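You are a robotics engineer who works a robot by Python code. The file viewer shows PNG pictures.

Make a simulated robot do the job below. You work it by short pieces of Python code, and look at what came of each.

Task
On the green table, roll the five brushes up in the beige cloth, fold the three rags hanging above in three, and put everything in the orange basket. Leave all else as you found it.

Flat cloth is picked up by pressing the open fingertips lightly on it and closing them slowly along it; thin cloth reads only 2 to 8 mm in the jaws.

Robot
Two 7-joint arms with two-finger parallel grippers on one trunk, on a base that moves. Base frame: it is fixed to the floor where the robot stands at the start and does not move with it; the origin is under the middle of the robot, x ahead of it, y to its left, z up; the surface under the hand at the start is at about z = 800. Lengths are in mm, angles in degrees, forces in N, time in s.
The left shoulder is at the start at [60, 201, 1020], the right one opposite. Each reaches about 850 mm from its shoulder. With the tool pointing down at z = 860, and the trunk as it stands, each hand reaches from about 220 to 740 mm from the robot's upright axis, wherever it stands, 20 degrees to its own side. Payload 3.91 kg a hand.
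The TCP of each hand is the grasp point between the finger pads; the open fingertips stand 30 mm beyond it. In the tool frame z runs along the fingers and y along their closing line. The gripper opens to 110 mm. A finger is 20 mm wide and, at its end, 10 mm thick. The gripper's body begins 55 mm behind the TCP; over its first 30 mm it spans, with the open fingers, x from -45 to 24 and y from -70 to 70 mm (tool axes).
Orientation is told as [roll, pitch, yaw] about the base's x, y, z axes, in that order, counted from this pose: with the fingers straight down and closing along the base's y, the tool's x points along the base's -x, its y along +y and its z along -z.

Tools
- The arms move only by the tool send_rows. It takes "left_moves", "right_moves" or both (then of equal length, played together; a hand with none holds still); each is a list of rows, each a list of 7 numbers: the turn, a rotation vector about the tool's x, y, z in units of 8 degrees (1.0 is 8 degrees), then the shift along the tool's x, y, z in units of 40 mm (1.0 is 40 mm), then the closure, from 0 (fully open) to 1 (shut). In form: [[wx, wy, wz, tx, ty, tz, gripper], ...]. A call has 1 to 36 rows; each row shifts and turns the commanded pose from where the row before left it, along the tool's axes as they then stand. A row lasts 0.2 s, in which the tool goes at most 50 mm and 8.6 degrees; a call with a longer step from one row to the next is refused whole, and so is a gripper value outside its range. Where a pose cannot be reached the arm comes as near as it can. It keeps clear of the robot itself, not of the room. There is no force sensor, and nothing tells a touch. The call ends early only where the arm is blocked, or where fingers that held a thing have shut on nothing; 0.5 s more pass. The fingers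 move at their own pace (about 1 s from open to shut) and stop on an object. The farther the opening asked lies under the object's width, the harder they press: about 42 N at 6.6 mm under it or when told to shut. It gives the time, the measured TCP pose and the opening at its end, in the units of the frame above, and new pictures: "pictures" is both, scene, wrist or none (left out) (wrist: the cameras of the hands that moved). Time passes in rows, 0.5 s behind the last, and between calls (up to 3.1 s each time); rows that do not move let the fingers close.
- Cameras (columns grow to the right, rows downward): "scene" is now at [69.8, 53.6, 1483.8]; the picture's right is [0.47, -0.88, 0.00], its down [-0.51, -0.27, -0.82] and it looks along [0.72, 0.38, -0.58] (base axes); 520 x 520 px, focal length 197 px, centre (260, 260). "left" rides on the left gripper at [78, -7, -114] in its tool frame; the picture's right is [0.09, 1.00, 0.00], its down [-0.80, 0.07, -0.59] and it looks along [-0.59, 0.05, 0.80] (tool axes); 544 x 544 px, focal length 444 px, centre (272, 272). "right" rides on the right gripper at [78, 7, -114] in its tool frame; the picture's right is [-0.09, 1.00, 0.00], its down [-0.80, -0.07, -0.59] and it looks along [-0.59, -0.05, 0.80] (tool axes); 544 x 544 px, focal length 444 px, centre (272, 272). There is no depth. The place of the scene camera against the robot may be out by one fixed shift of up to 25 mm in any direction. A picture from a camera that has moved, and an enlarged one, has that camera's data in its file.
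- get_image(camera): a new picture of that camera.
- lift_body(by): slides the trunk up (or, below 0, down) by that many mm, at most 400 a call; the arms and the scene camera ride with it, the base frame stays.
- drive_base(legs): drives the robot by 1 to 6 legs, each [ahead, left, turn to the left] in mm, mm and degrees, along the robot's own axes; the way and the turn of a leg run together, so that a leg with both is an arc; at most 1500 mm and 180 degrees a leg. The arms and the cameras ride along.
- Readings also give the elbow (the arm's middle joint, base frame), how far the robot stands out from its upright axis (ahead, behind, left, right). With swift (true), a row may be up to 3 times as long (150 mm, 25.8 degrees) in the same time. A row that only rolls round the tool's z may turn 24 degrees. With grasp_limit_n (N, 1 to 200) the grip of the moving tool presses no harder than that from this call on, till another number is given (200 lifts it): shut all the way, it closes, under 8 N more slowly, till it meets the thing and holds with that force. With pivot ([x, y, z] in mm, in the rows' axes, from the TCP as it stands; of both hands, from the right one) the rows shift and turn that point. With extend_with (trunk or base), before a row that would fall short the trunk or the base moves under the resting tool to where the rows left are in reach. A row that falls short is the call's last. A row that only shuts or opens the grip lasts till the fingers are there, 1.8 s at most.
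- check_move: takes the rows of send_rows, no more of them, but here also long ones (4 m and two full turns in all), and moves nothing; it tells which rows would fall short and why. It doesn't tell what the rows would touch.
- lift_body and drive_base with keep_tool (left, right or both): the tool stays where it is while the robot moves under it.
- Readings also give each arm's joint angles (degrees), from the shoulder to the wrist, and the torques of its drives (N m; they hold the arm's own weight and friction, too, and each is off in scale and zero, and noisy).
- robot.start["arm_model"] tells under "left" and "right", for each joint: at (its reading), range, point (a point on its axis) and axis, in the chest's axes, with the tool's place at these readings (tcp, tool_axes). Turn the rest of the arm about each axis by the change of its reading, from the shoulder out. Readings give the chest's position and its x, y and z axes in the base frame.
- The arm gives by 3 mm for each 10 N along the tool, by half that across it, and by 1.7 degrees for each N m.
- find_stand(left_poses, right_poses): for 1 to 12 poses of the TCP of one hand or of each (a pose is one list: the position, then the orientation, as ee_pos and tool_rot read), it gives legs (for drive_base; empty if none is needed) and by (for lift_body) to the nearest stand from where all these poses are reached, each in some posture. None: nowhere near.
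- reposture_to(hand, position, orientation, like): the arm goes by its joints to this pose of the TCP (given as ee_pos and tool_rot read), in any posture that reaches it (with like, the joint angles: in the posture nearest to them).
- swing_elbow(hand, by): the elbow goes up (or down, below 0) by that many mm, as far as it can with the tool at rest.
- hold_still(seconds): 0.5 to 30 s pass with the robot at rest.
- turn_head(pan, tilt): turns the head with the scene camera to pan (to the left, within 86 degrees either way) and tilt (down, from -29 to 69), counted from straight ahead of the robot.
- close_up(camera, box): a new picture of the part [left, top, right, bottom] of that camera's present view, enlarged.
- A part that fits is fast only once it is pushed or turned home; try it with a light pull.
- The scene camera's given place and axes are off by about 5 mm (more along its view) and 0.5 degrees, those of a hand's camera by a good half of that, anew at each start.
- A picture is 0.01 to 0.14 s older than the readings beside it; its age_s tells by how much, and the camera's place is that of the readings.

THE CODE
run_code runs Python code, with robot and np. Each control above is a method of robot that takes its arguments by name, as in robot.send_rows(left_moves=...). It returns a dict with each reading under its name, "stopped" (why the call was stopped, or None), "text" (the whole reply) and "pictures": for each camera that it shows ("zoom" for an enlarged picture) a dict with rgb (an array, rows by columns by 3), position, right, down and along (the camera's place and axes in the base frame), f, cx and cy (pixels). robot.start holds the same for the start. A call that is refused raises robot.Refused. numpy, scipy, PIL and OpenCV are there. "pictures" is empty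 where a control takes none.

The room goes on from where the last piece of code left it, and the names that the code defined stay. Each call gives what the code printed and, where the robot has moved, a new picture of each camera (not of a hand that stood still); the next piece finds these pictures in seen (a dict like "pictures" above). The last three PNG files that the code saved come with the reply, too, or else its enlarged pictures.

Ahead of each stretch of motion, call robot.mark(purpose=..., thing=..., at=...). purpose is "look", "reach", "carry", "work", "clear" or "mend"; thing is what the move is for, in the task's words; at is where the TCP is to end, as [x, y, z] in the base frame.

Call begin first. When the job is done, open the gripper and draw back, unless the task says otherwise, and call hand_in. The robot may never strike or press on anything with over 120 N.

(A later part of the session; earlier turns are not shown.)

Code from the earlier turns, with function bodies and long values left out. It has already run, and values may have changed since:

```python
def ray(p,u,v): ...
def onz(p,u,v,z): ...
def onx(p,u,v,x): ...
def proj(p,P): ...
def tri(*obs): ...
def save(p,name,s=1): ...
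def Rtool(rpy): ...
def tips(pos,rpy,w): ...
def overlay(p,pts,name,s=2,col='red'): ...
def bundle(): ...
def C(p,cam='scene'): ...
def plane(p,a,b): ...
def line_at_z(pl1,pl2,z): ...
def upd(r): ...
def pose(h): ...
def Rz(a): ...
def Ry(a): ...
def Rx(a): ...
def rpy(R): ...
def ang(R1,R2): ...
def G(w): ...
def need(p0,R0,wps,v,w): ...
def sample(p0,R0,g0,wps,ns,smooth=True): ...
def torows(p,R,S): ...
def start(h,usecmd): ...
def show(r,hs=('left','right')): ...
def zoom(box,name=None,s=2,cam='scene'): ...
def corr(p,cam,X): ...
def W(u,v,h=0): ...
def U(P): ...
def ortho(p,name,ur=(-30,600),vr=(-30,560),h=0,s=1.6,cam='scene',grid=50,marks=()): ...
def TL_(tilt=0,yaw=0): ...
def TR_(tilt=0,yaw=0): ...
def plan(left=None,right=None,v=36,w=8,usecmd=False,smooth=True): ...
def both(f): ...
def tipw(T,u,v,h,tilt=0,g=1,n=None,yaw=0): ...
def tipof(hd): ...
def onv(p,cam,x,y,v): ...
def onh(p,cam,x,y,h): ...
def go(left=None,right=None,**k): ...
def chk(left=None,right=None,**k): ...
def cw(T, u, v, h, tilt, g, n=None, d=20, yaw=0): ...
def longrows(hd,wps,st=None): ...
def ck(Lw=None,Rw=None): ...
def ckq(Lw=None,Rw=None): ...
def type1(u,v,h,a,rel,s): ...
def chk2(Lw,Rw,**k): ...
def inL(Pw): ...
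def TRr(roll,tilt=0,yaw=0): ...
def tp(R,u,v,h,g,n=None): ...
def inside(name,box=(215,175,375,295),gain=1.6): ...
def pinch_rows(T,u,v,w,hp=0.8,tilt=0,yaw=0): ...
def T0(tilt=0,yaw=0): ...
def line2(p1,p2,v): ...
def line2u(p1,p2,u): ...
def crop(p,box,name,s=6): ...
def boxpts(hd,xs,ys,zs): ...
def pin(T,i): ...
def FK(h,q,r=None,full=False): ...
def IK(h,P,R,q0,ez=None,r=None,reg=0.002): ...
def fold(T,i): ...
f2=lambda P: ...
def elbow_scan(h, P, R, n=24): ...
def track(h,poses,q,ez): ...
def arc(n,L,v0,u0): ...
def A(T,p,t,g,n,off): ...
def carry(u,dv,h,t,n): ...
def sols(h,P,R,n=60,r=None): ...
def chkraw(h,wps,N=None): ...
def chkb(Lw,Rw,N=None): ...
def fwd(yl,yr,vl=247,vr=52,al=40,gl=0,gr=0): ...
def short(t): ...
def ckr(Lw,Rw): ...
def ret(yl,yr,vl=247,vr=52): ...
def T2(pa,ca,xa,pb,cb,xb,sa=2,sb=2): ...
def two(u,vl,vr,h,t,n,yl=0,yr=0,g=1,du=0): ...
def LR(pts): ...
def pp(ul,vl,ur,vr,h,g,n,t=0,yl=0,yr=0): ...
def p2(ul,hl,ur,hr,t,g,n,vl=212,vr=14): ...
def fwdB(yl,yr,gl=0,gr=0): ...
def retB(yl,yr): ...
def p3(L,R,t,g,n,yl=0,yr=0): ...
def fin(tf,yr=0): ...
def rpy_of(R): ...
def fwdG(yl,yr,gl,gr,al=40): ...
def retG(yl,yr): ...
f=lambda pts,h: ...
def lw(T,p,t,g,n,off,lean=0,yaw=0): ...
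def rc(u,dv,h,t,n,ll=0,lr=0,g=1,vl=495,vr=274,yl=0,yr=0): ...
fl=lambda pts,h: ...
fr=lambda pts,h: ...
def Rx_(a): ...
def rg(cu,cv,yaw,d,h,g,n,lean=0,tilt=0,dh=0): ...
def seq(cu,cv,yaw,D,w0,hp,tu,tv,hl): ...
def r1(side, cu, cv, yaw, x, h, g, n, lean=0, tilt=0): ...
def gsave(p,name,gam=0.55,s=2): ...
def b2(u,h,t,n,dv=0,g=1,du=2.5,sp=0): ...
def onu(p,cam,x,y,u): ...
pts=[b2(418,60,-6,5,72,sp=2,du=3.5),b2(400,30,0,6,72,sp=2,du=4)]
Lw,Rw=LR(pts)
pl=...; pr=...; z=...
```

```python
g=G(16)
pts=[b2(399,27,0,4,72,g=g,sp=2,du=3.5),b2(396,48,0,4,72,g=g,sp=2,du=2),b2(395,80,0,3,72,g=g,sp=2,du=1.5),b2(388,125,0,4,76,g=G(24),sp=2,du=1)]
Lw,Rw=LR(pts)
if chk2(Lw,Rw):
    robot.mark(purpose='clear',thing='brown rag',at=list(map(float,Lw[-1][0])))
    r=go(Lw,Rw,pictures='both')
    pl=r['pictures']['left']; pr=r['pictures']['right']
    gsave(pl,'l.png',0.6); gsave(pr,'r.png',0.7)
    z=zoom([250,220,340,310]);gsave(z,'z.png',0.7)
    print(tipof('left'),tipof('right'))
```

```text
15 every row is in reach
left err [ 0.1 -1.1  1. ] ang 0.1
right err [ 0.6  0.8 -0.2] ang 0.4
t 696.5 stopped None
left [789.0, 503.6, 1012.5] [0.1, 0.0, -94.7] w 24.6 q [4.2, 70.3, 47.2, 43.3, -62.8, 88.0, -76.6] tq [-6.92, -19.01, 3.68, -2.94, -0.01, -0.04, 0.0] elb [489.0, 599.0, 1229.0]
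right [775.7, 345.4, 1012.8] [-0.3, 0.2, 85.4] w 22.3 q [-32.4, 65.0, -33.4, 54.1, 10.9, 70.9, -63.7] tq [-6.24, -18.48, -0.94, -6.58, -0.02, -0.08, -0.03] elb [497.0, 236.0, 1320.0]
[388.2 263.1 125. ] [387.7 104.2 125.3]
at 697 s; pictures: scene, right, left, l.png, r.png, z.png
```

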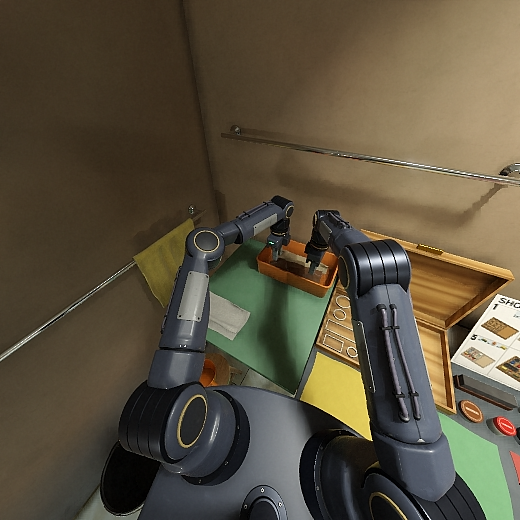

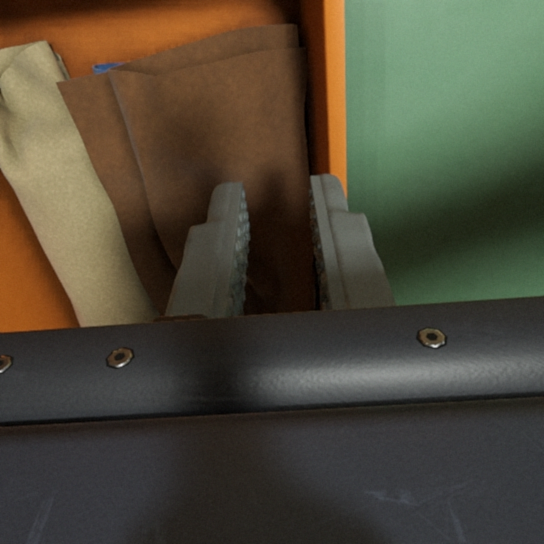

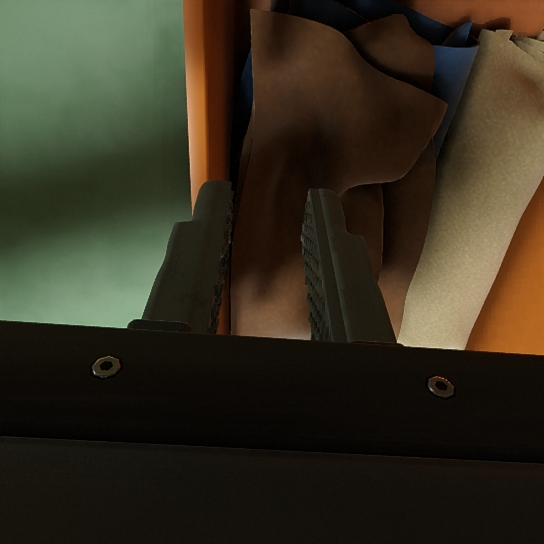

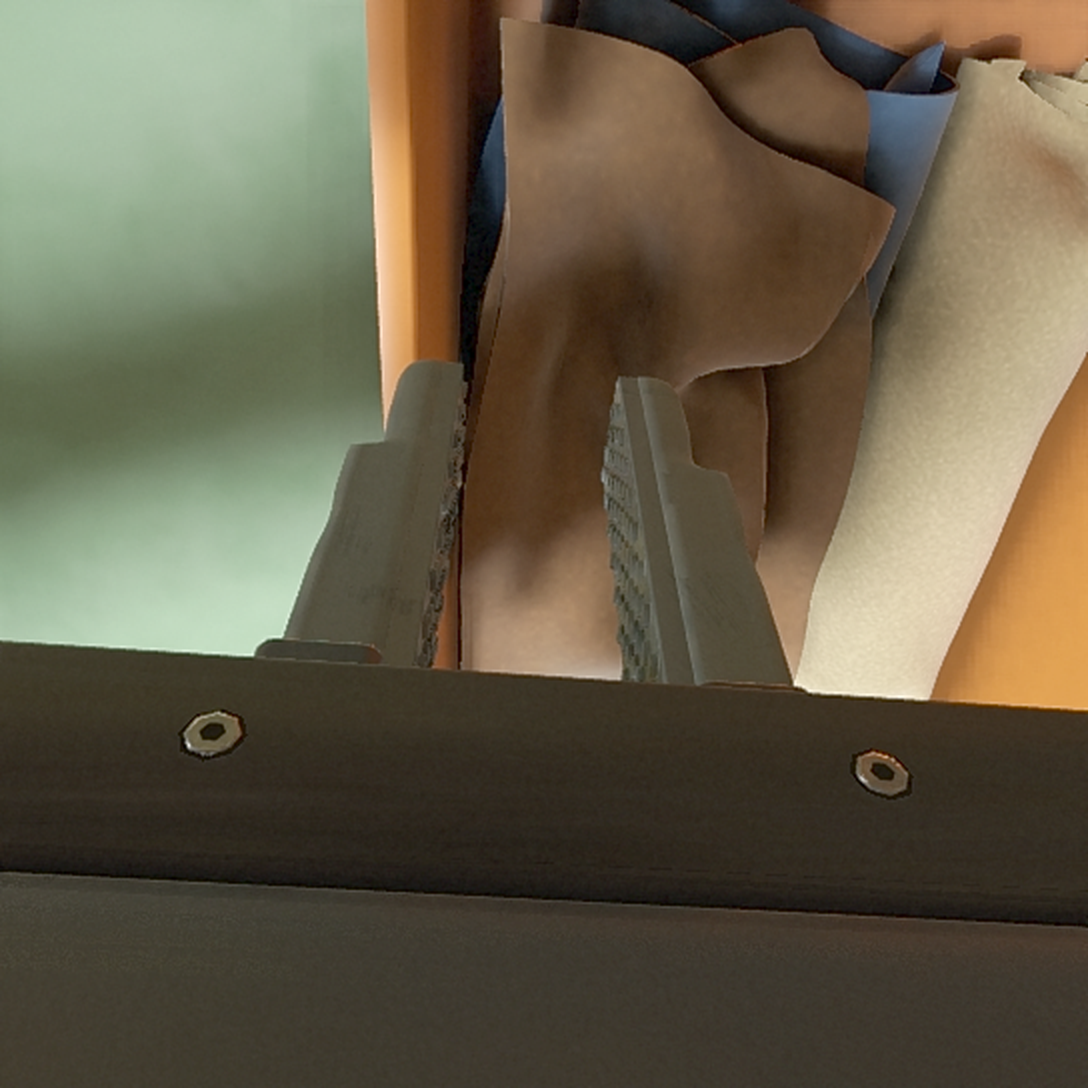

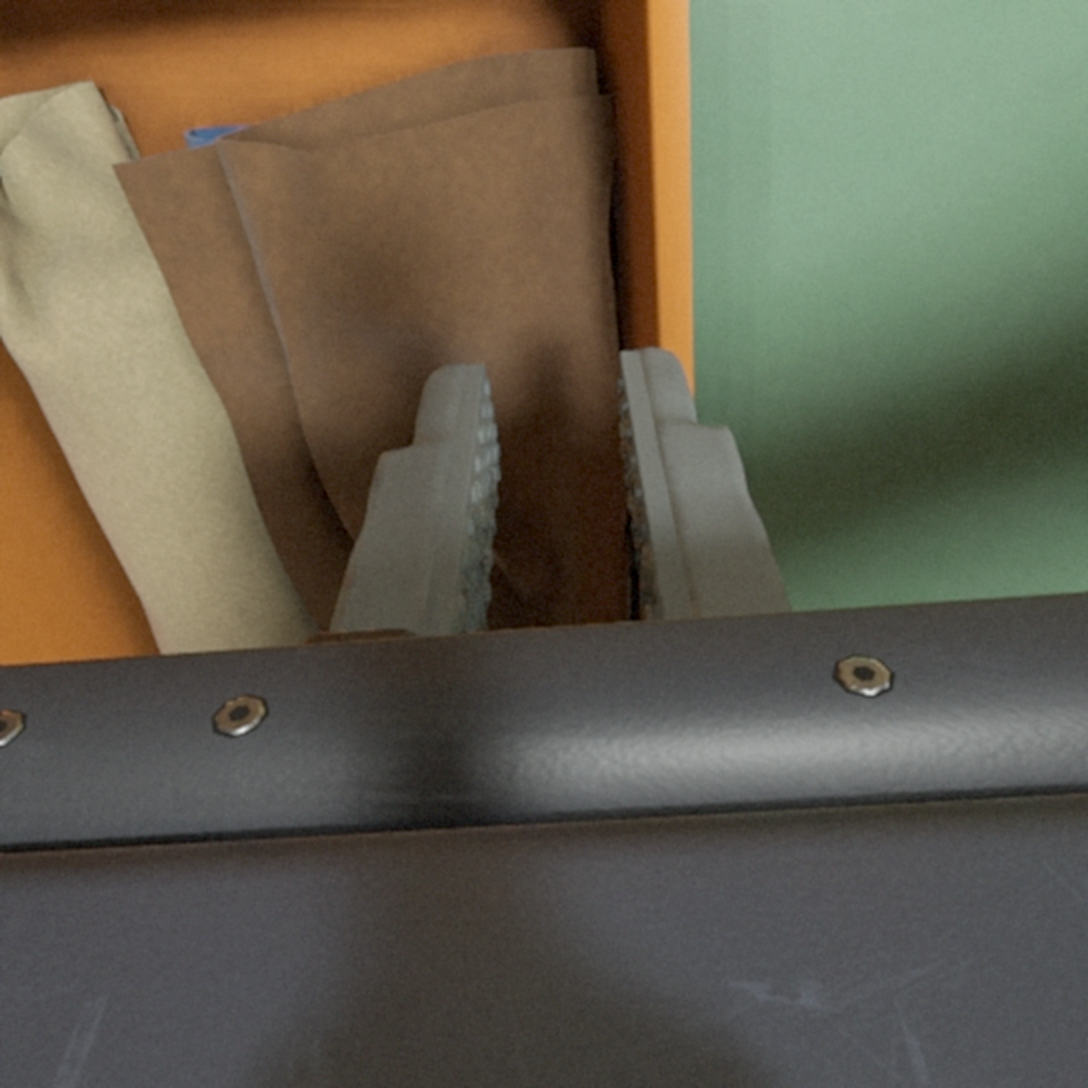

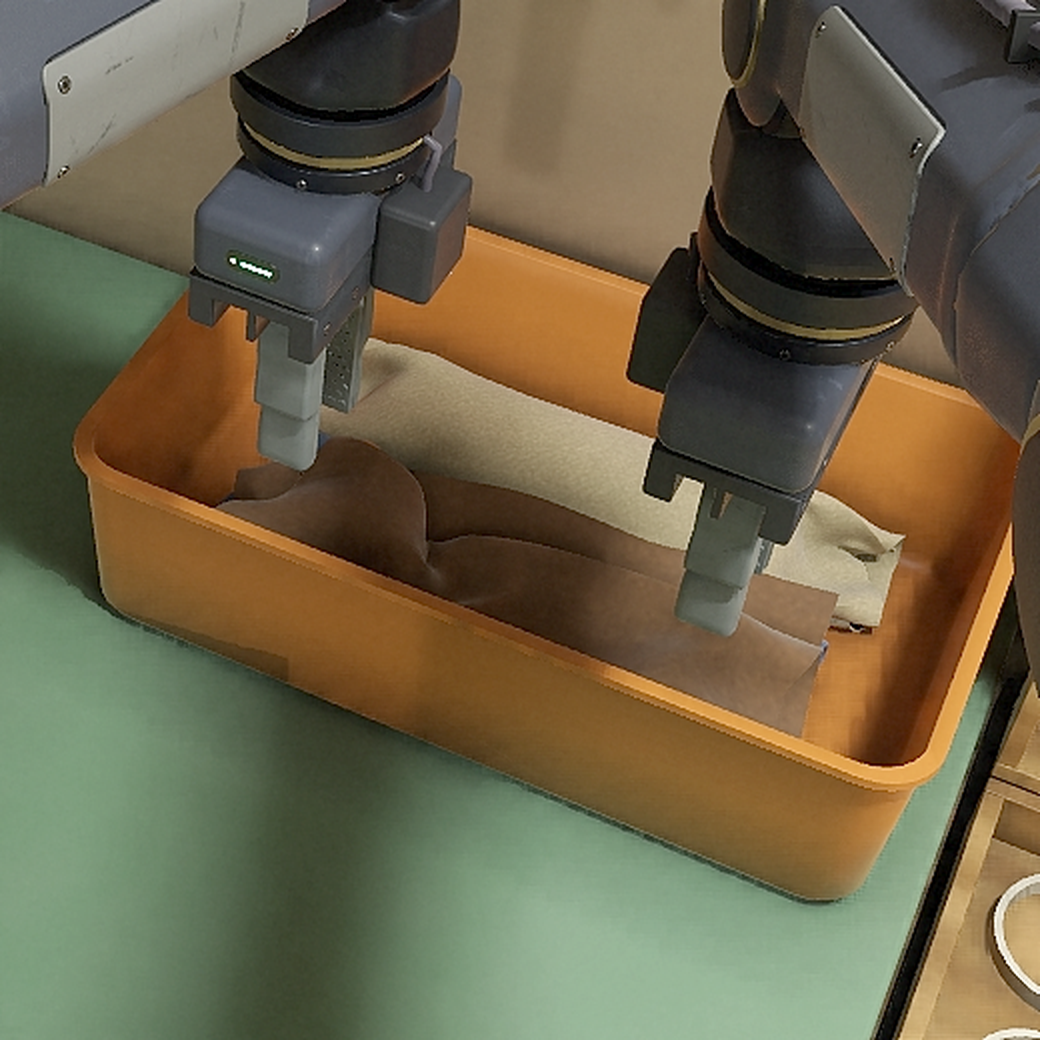

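```python
z2=zoom([262,250,302,280]);gsave(z2,'z2.png',0.6)
zl=zoom([230,0,500,270],cam='left');gsave(zl,'zl.png',0.5)
ortho(pl,'ol.png',ur=(350,540),vr=(130,350),h=25,s=4.5,cam='left',grid=10)
print(T2(z,'scene',(428,542),pl,'left',(765,368)))
print(T2(z,'scene',(345,437),pl,'left',(895,210)))
print(T2(z,'scene',(410,475),pl,'left',(810,350)))
```

```text
(array([457.4, 230.8,  15.7]), [2.8, 2.8])
(array([476.3, 281.9,  33.6]), [0.3, 0.3])
(array([462.5, 246.3,  41. ]), [0.2, 0.2])
at 697 s; pictures: z2.png, zl.png, ol.png
```

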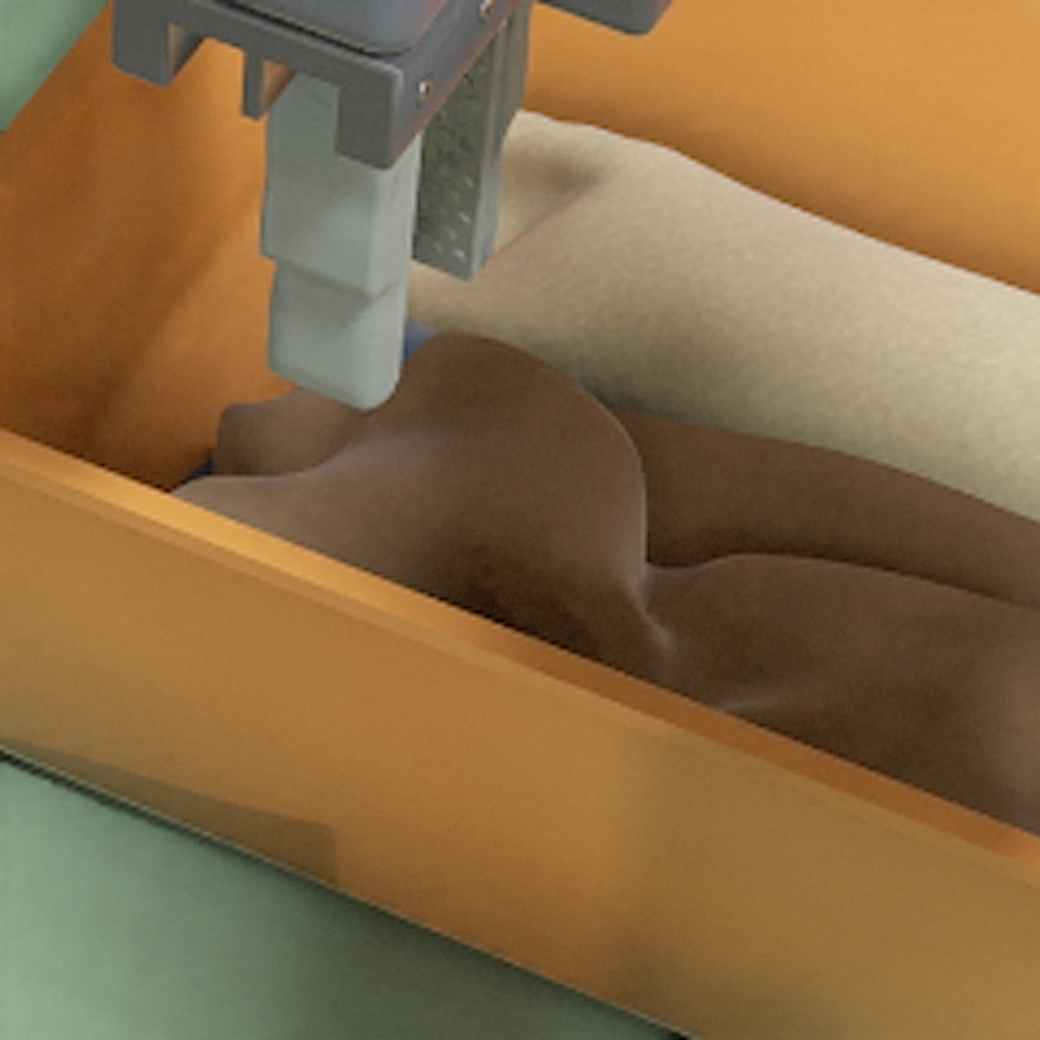

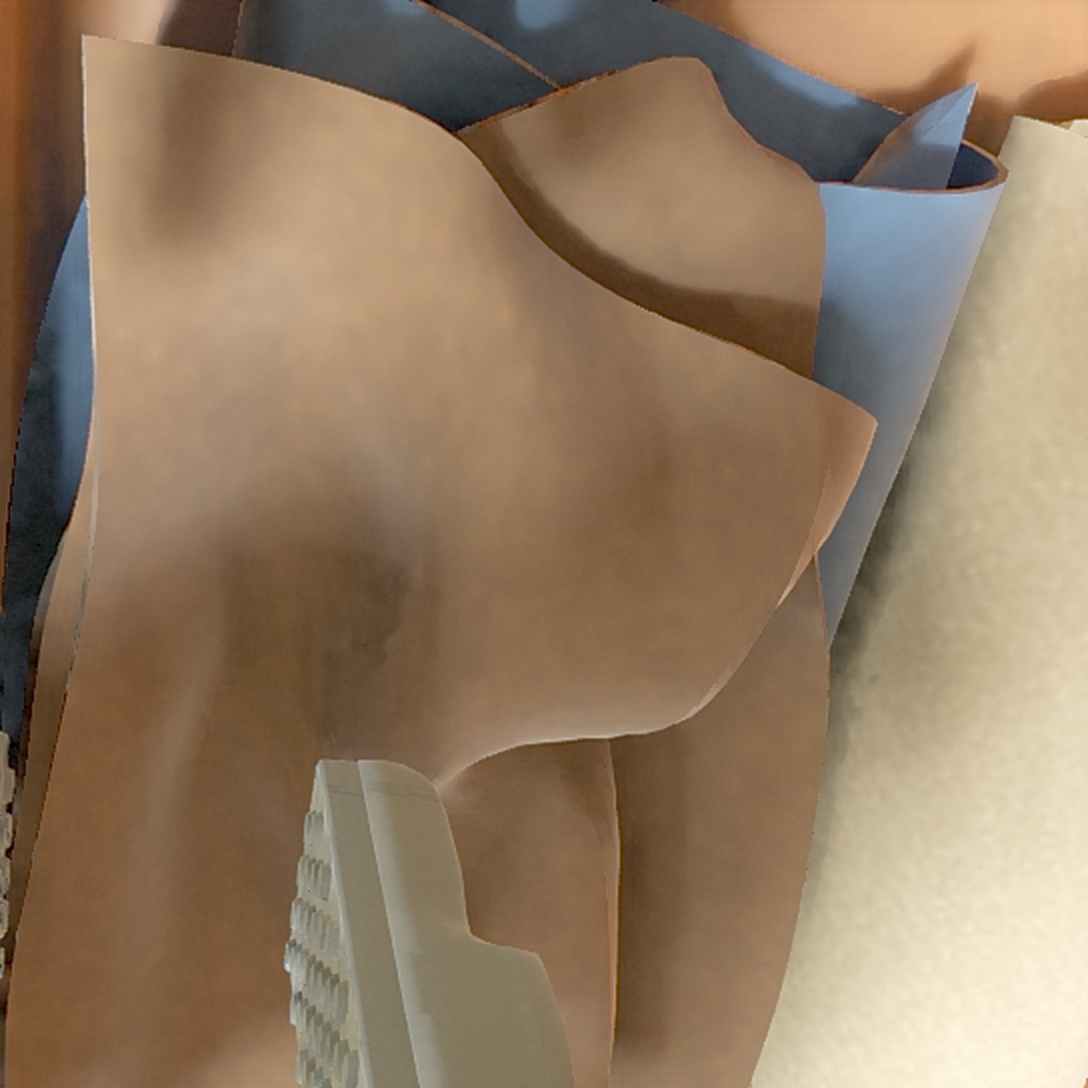

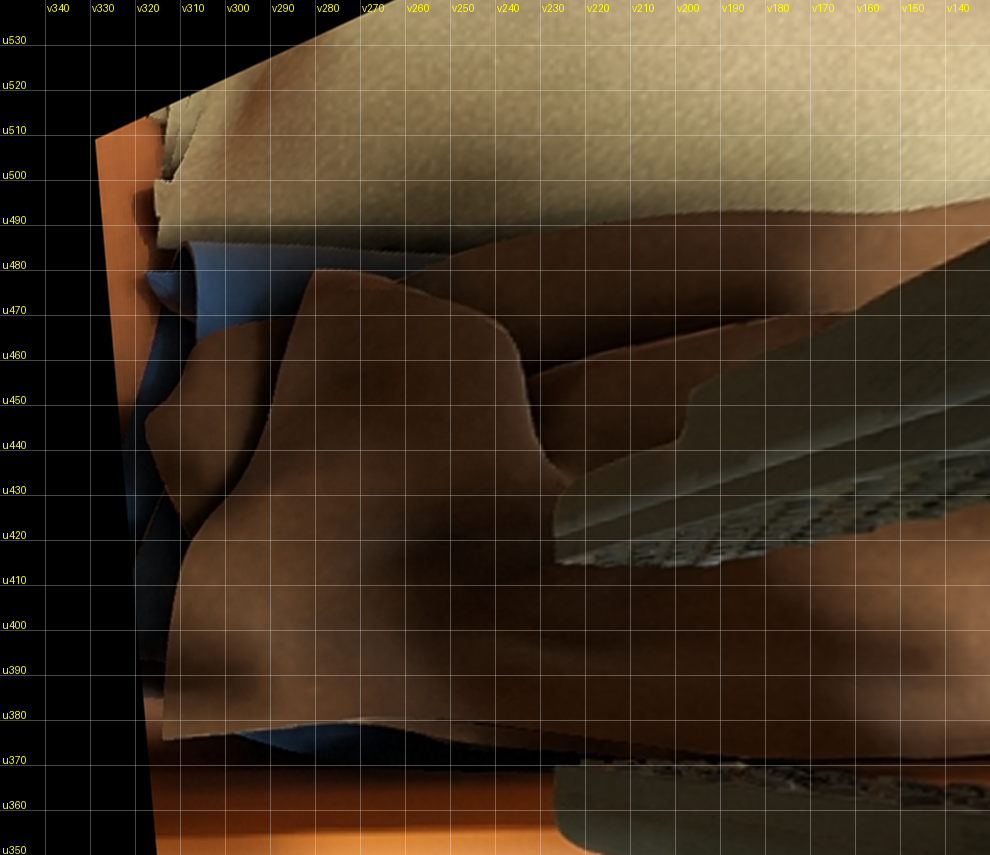

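```python
oL=np.array([1.0,-1.0,0.5])
tt=-13
Lw=[lw(TL_,(430,254,85),-9,G(14),4,oL),lw(TL_,(451,251,47),tt,G(12),4,oL),lw(TL_,(451,262,30),tt,G(12),4,oL),lw(TL_,(451,274,21),tt,G(12),4,oL),lw(TL_,(451,284,21),tt,G(12),3,oL),lw(TL_,(448,288,45),tt,G(12),3,oL),lw(TL_,(425,290,100),-8,G(14),4,oL)]
S,rows=plan(Lw,None,usecmd=True); t_=robot.check_move(**rows)['text']; print(len(rows['left_moves']),t_[:600])
```

```text
26 every row is in reach
at 697 s; pictures: scene
```

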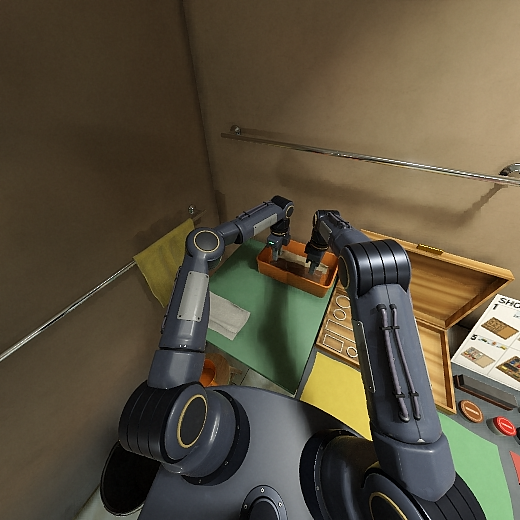

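```python
robot.mark(purpose='work',thing='brown rag',at=list(map(float,Lw[4][0])))
r=go(Lw,None,pictures='both')
pl=r['pictures']['left']
gsave(pl,'l.png',0.55)
z=zoom([250,220,340,310]);gsave(z,'z.png',0.7)
pr=robot.get_image(camera='right')['pictures']['right']; gsave(pr,'r.png',0.6)
print(tipof('left'),tipof('right'))
```

```text
left err [-0.1 -1.4  1.3] ang 0.5
t 702.1 stopped None
left [822.7, 527.5, 988.0] [8.4, 0.3, -94.8] w 13.6 q [6.5, 71.9, 45.5, 42.2, -64.4, 77.4, -79.5] tq [-6.97, -18.77, 3.6, -3.62, -0.01, -0.11, -0.05] elb [489.0, 609.0, 1216.0]
[424.2 289.7 100.8] [387.5 104.3 125.3]
at 702 s; pictures: scene, left, l.png, z.png, r.png
```

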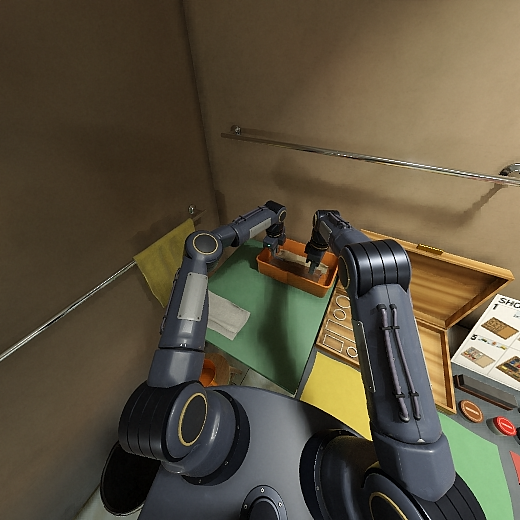

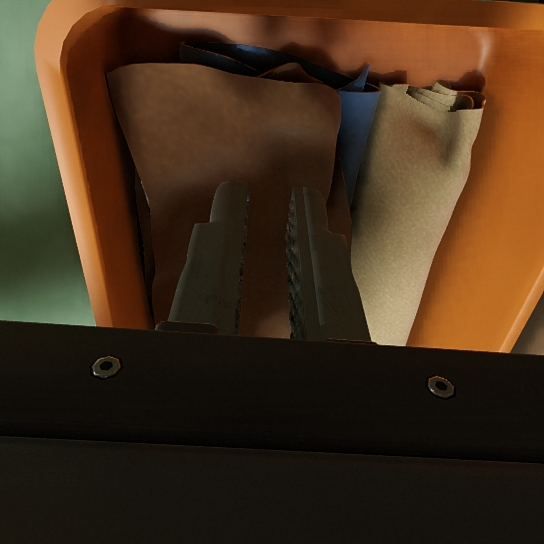

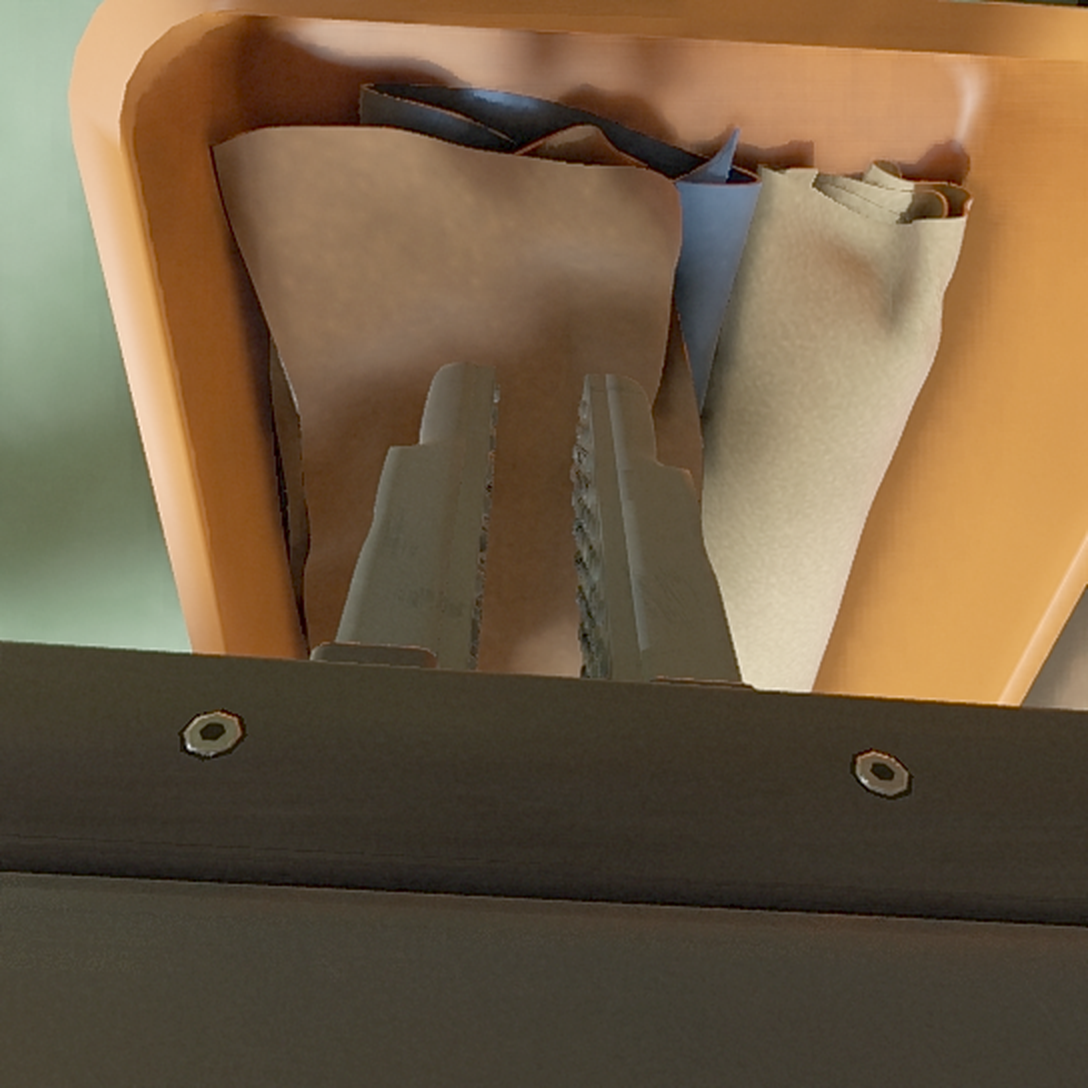

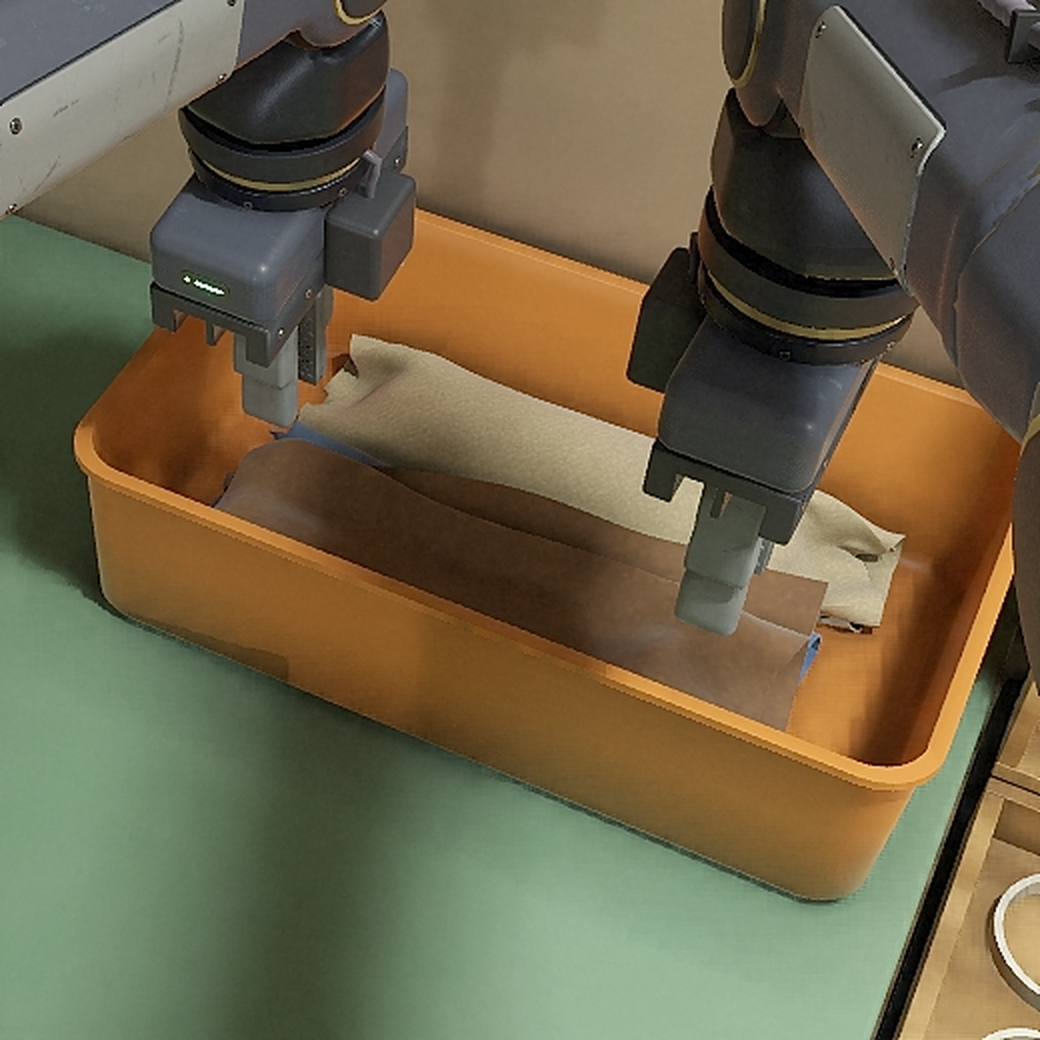

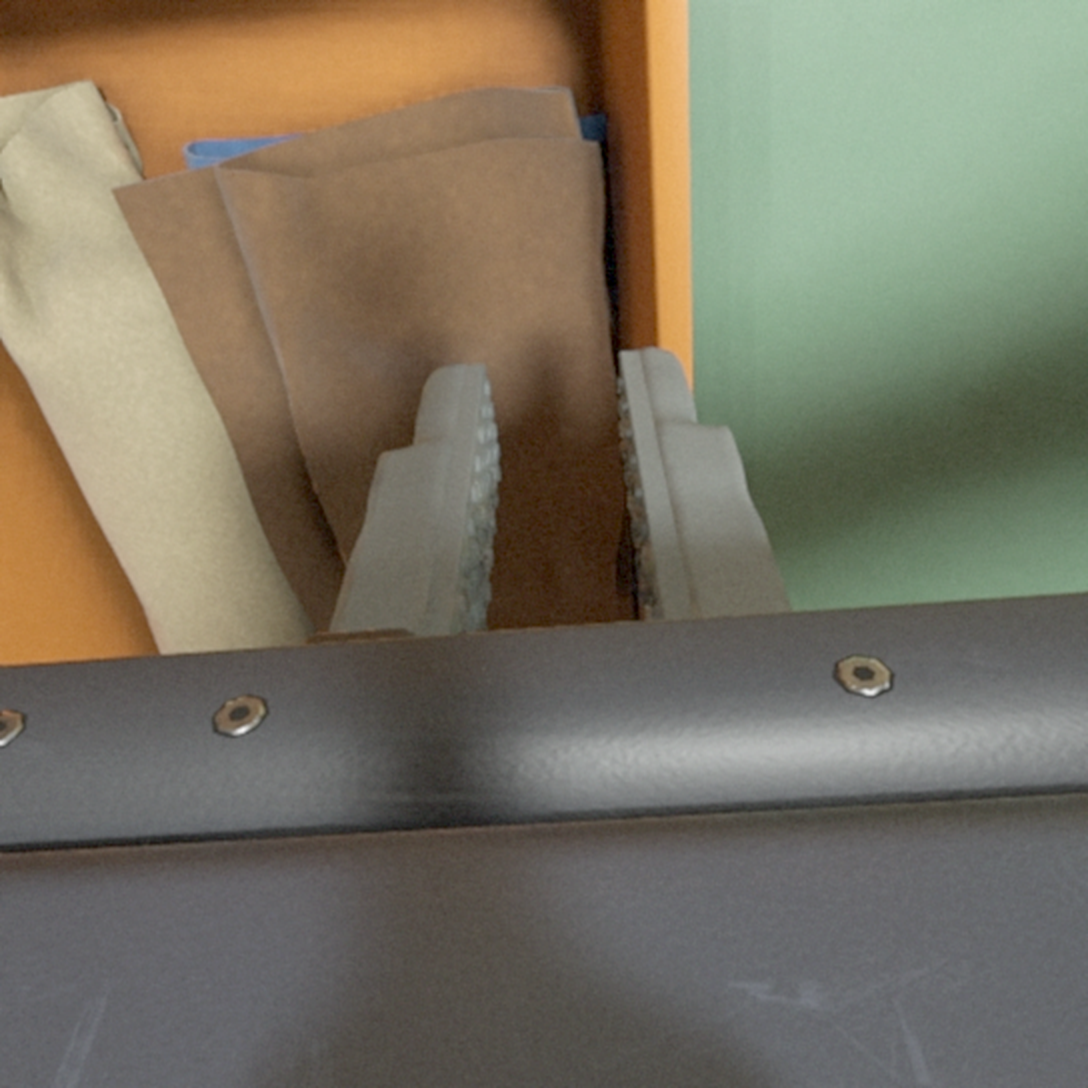

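```python
offL=np.array([2,-1.4,2.4]); offR=np.array([-0.2,0,0.2])
Lw=[lw(TL_,(385,315,128),-4,G(22),3,offL),lw(TL_,(270,425,112),0,G(34),6,offL),lw(TL_,(166,484,48),3,G(36),7,offL)]
Rw=[lw(TR_,(362,122,132),0,G(26),3,offR),lw(TR_,(262,225,112),0,G(34),6,offR),lw(TR_,(160,288,48),3,G(36),7,offR)]
if chk2(Lw,Rw):
    robot.mark(purpose='reach',thing='grey rag',at=list(map(float,Lw[-1][0])))
    r=go(Lw,Rw,pictures='both')
    pl=r['pictures']['left']; pr=r['pictures']['right']
    gsave(pl,'l.png',0.8); gsave(pr,'r.png',0.9)
    z=zoom([170,260,270,360],'z.png',2)
    print(tipof('left'),tipof('right'))
```

```text
16 every row is in reach
left err [0.1 0.1 0.9] ang 0.4
right err [ 0.3  0.1 -0.2] ang 0.0
t 706.3 stopped None
left [585.1, 743.2, 934.0] [-2.9, 0.3, -94.8] w 36.6 q [49.7, 51.1, 48.7, 84.8, -63.0, 70.0, -88.6] tq [-4.9, -16.25, 5.17, -3.06, 0.01, 0.02, -0.01] elb [307.0, 769.0, 1262.0]
right [565.6, 546.7, 935.1] [3.0, 0.0, 85.4] w 34.3 q [-56.9, 76.0, -26.6, 62.9, 17.0, 60.7, -38.8] tq [-4.69, -19.53, -1.21, -5.74, 0.03, -0.03, -0.05] elb [395.0, 344.0, 1302.0]
[164.2 485.7  46.5] [160.4 288.1  47.6]
at 706 s; pictures: scene, right, left, l.png, r.png, z.png
```

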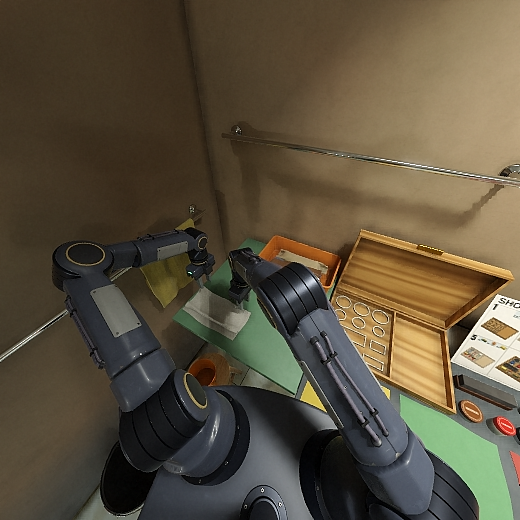

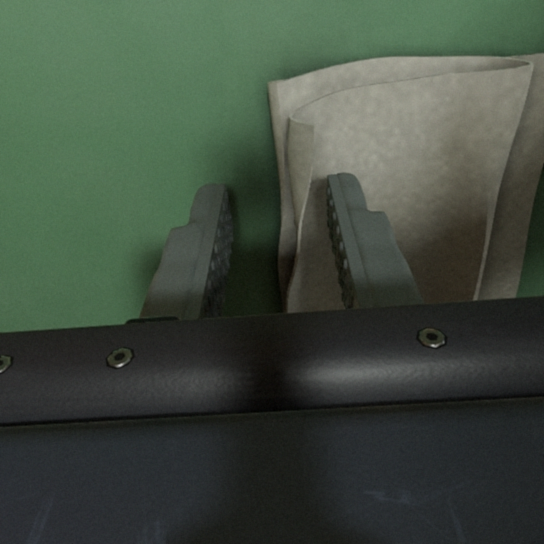

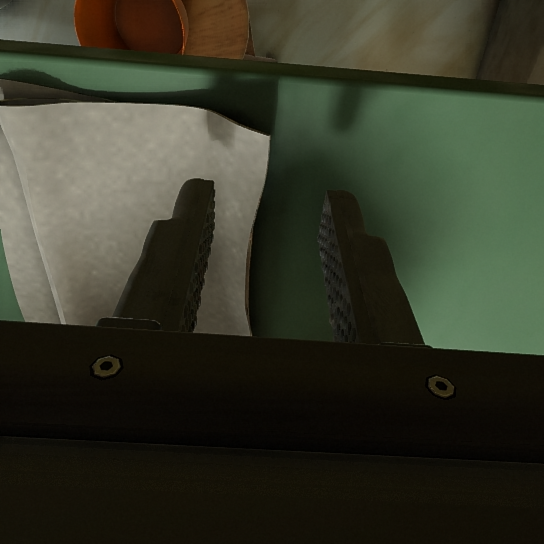

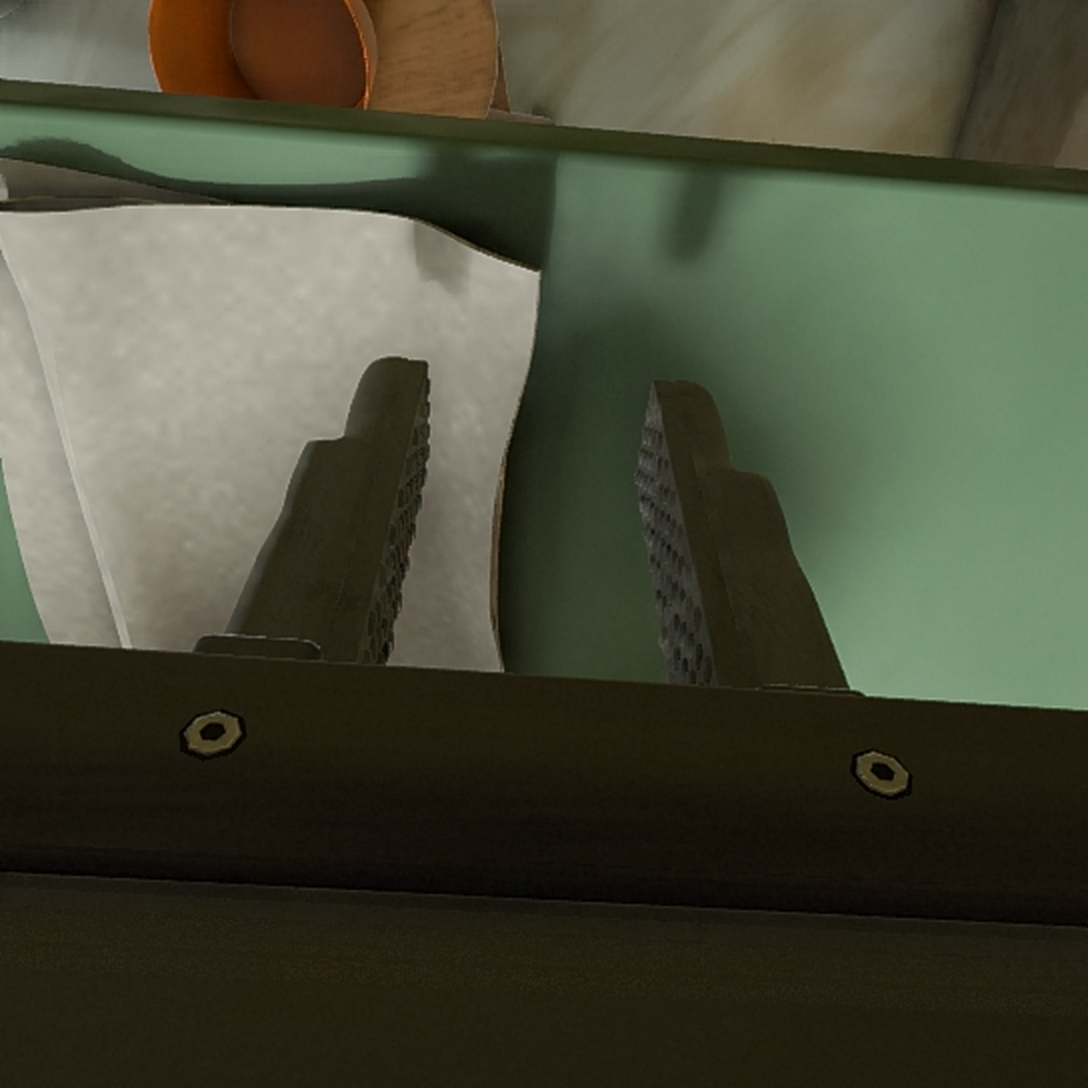

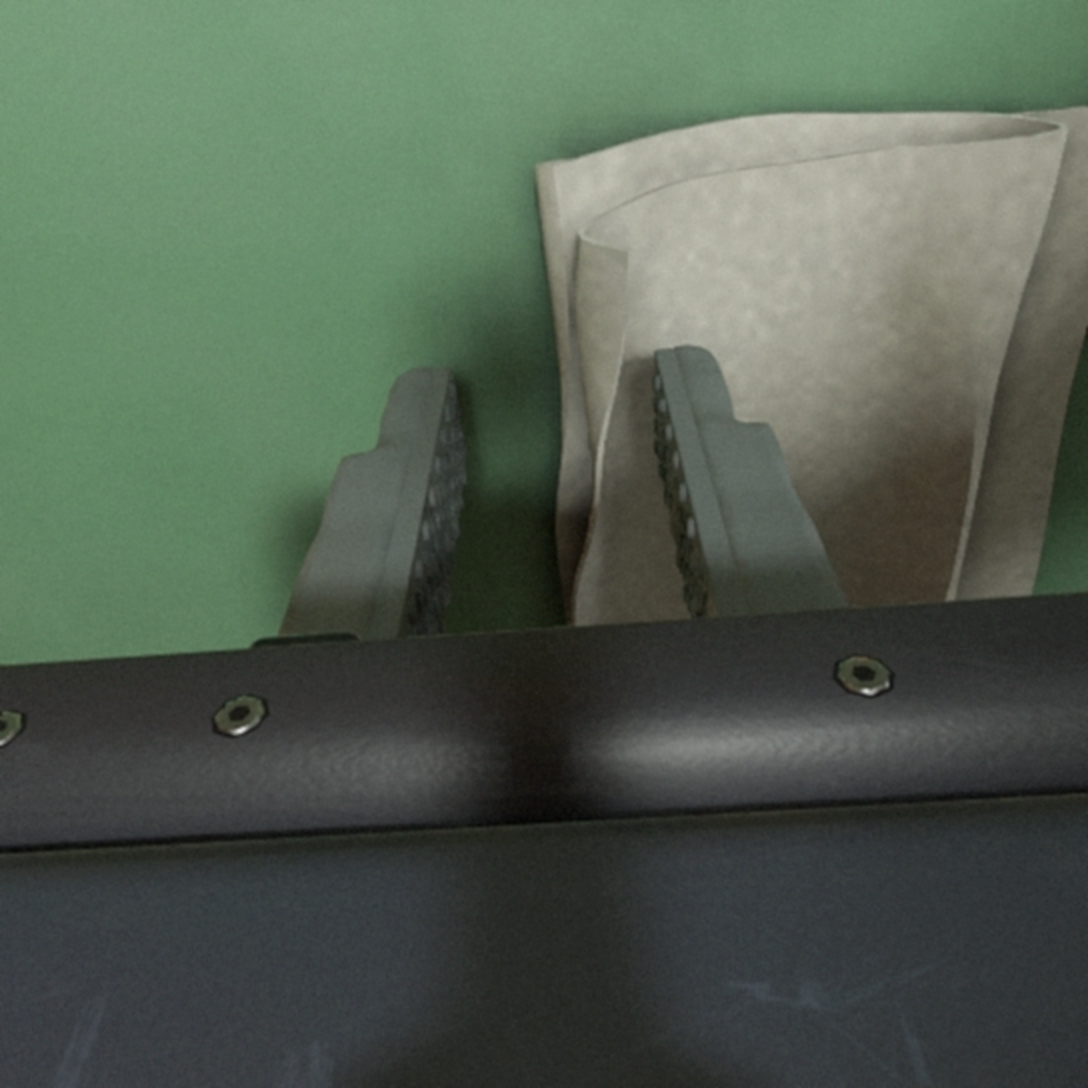

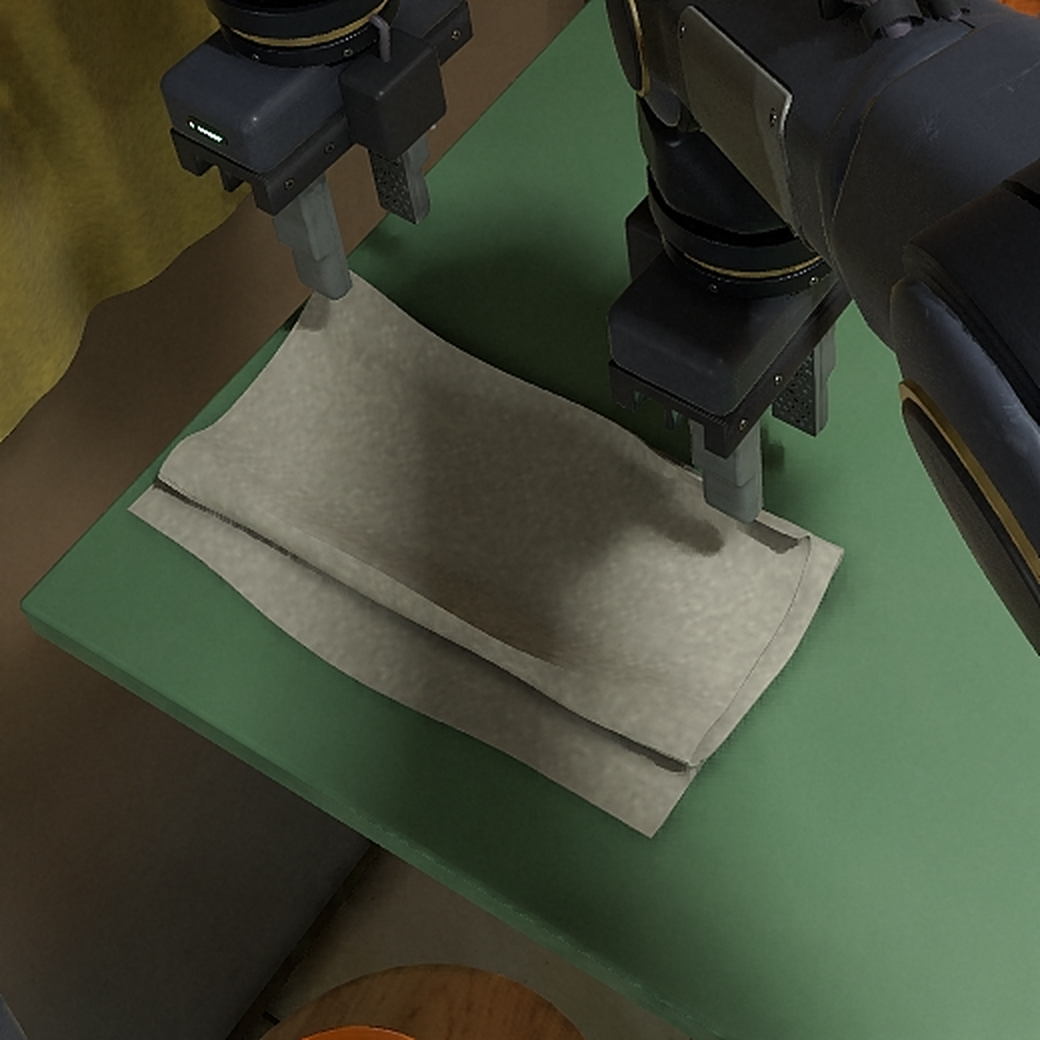

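```python
print('R fold',fr([(538,165),(548,260),(560,400),(555,520),(565,620)],4))
print('R curl base',fr([(580,235),(572,320),(590,450)],8),'tip',fr([(628,252),(620,360),(600,470)],20))
print('L hem',fl([(540,270),(528,370),(508,460),(492,560),(500,665)],9))
print('L fold',fl([(506,470),(498,560),(503,665)],4))
print('L side',fl([(420,218),(200,205),(5,205)],7))
print(T2(z,'scene',(352,270),pl,'left',(540,270)))
print(T2(z,'scene',(797,543),pr,'right',(628,252)), T2(z,'scene',(843,550),pr,'right',(538,165)))
ortho(z,'o.png',ur=(0,220),vr=(220,540),h=5,s=3.2,grid=20)
```

```text
R fold [[159.0, 257.0], [158.0, 276.0], [158.0, 309.0], [162.0, 343.0], [163.0, 377.0]]
R curl base [[151.0, 271.0], [154.0, 288.0], [153.0, 321.0]] tip [[143.0, 271.0], [146.0, 293.0], [151.0, 319.0]]
L hem [[162.0, 500.0], [161.0, 479.0], [158.0, 456.0], [156.0, 427.0], [160.0, 391.0]]
L fold [[158.0, 450.0], [157.0, 423.0], [161.0, 387.0]]
L side [[138.0, 508.0], [94.0, 506.0], [55.0, 502.0]]
(array([164.3, 501.7,  16.1]), [2.3, 2.3])
(array([144.7, 265.5,  32.1]), [1.3, 1.3]) (array([158.9, 254.2,  14.7]), [0.5, 0.5])
at 706 s; pictures: o.png
```

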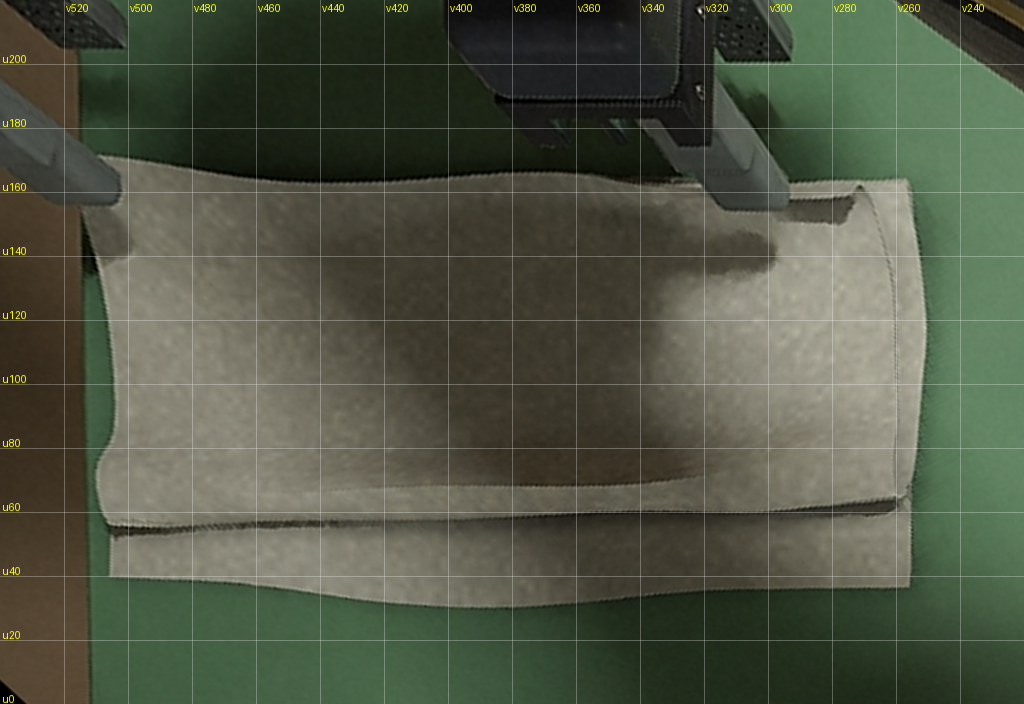

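```python
t=4
VL,VR=480,287
Lw=[lw(TL_,(150,VL,36),t,G(35),3,offL), lw(TL_,(150,VL,14),t,G(35),3,offL), lw(TL_,(150,VL,1.5),t,G(35),4,offL)]
Rw=[lw(TR_,(150,VR,38),t,G(35),3,offR), lw(TR_,(150,VR,14),t,G(35),3,offR), lw(TR_,(150,VR,1.5),t,G(35),4,offR)]
robot.mark(purpose='reach',thing='grey rag',at=list(map(float,Lw[-1][0])))
r=go(Lw,Rw,pictures='both',grasp_limit_n=40)
pl=r['pictures']['left']; pr=r['pictures']['right']
gsave(pl,'l.png',0.8); gsave(pr,'r.png',0.9)
print(tipof('left'),tipof('right'))
```

```text
left err [ 0.2 -0.3  5.4] ang 0.4
right err [0.5 0.  3. ] ang 0.1
t 708.5 stopped None
left [569.4, 740.0, 891.9] [-3.9, 0.3, -94.8] w 36.6 q [50.4, 53.9, 45.1, 87.3, -65.9, 65.5, -86.6] tq [-3.61, -11.98, 2.43, -2.31, -0.25, -0.5, -0.09] elb [310.0, 775.0, 1246.0]
right [556.3, 546.4, 891.7] [3.9, 0.0, 85.4] w 34.3 q [-55.7, 80.0, -24.8, 63.6, 17.5, 56.3, -38.9] tq [-3.46, -16.78, -0.85, -4.94, -0.03, 0.04, -0.03] elb [402.0, 354.0, 1281.0]
[148.3 481.3   4.5] [150.7 287.1   4.3]
at 709 s; pictures: scene, right, left, l.png, r.png
```

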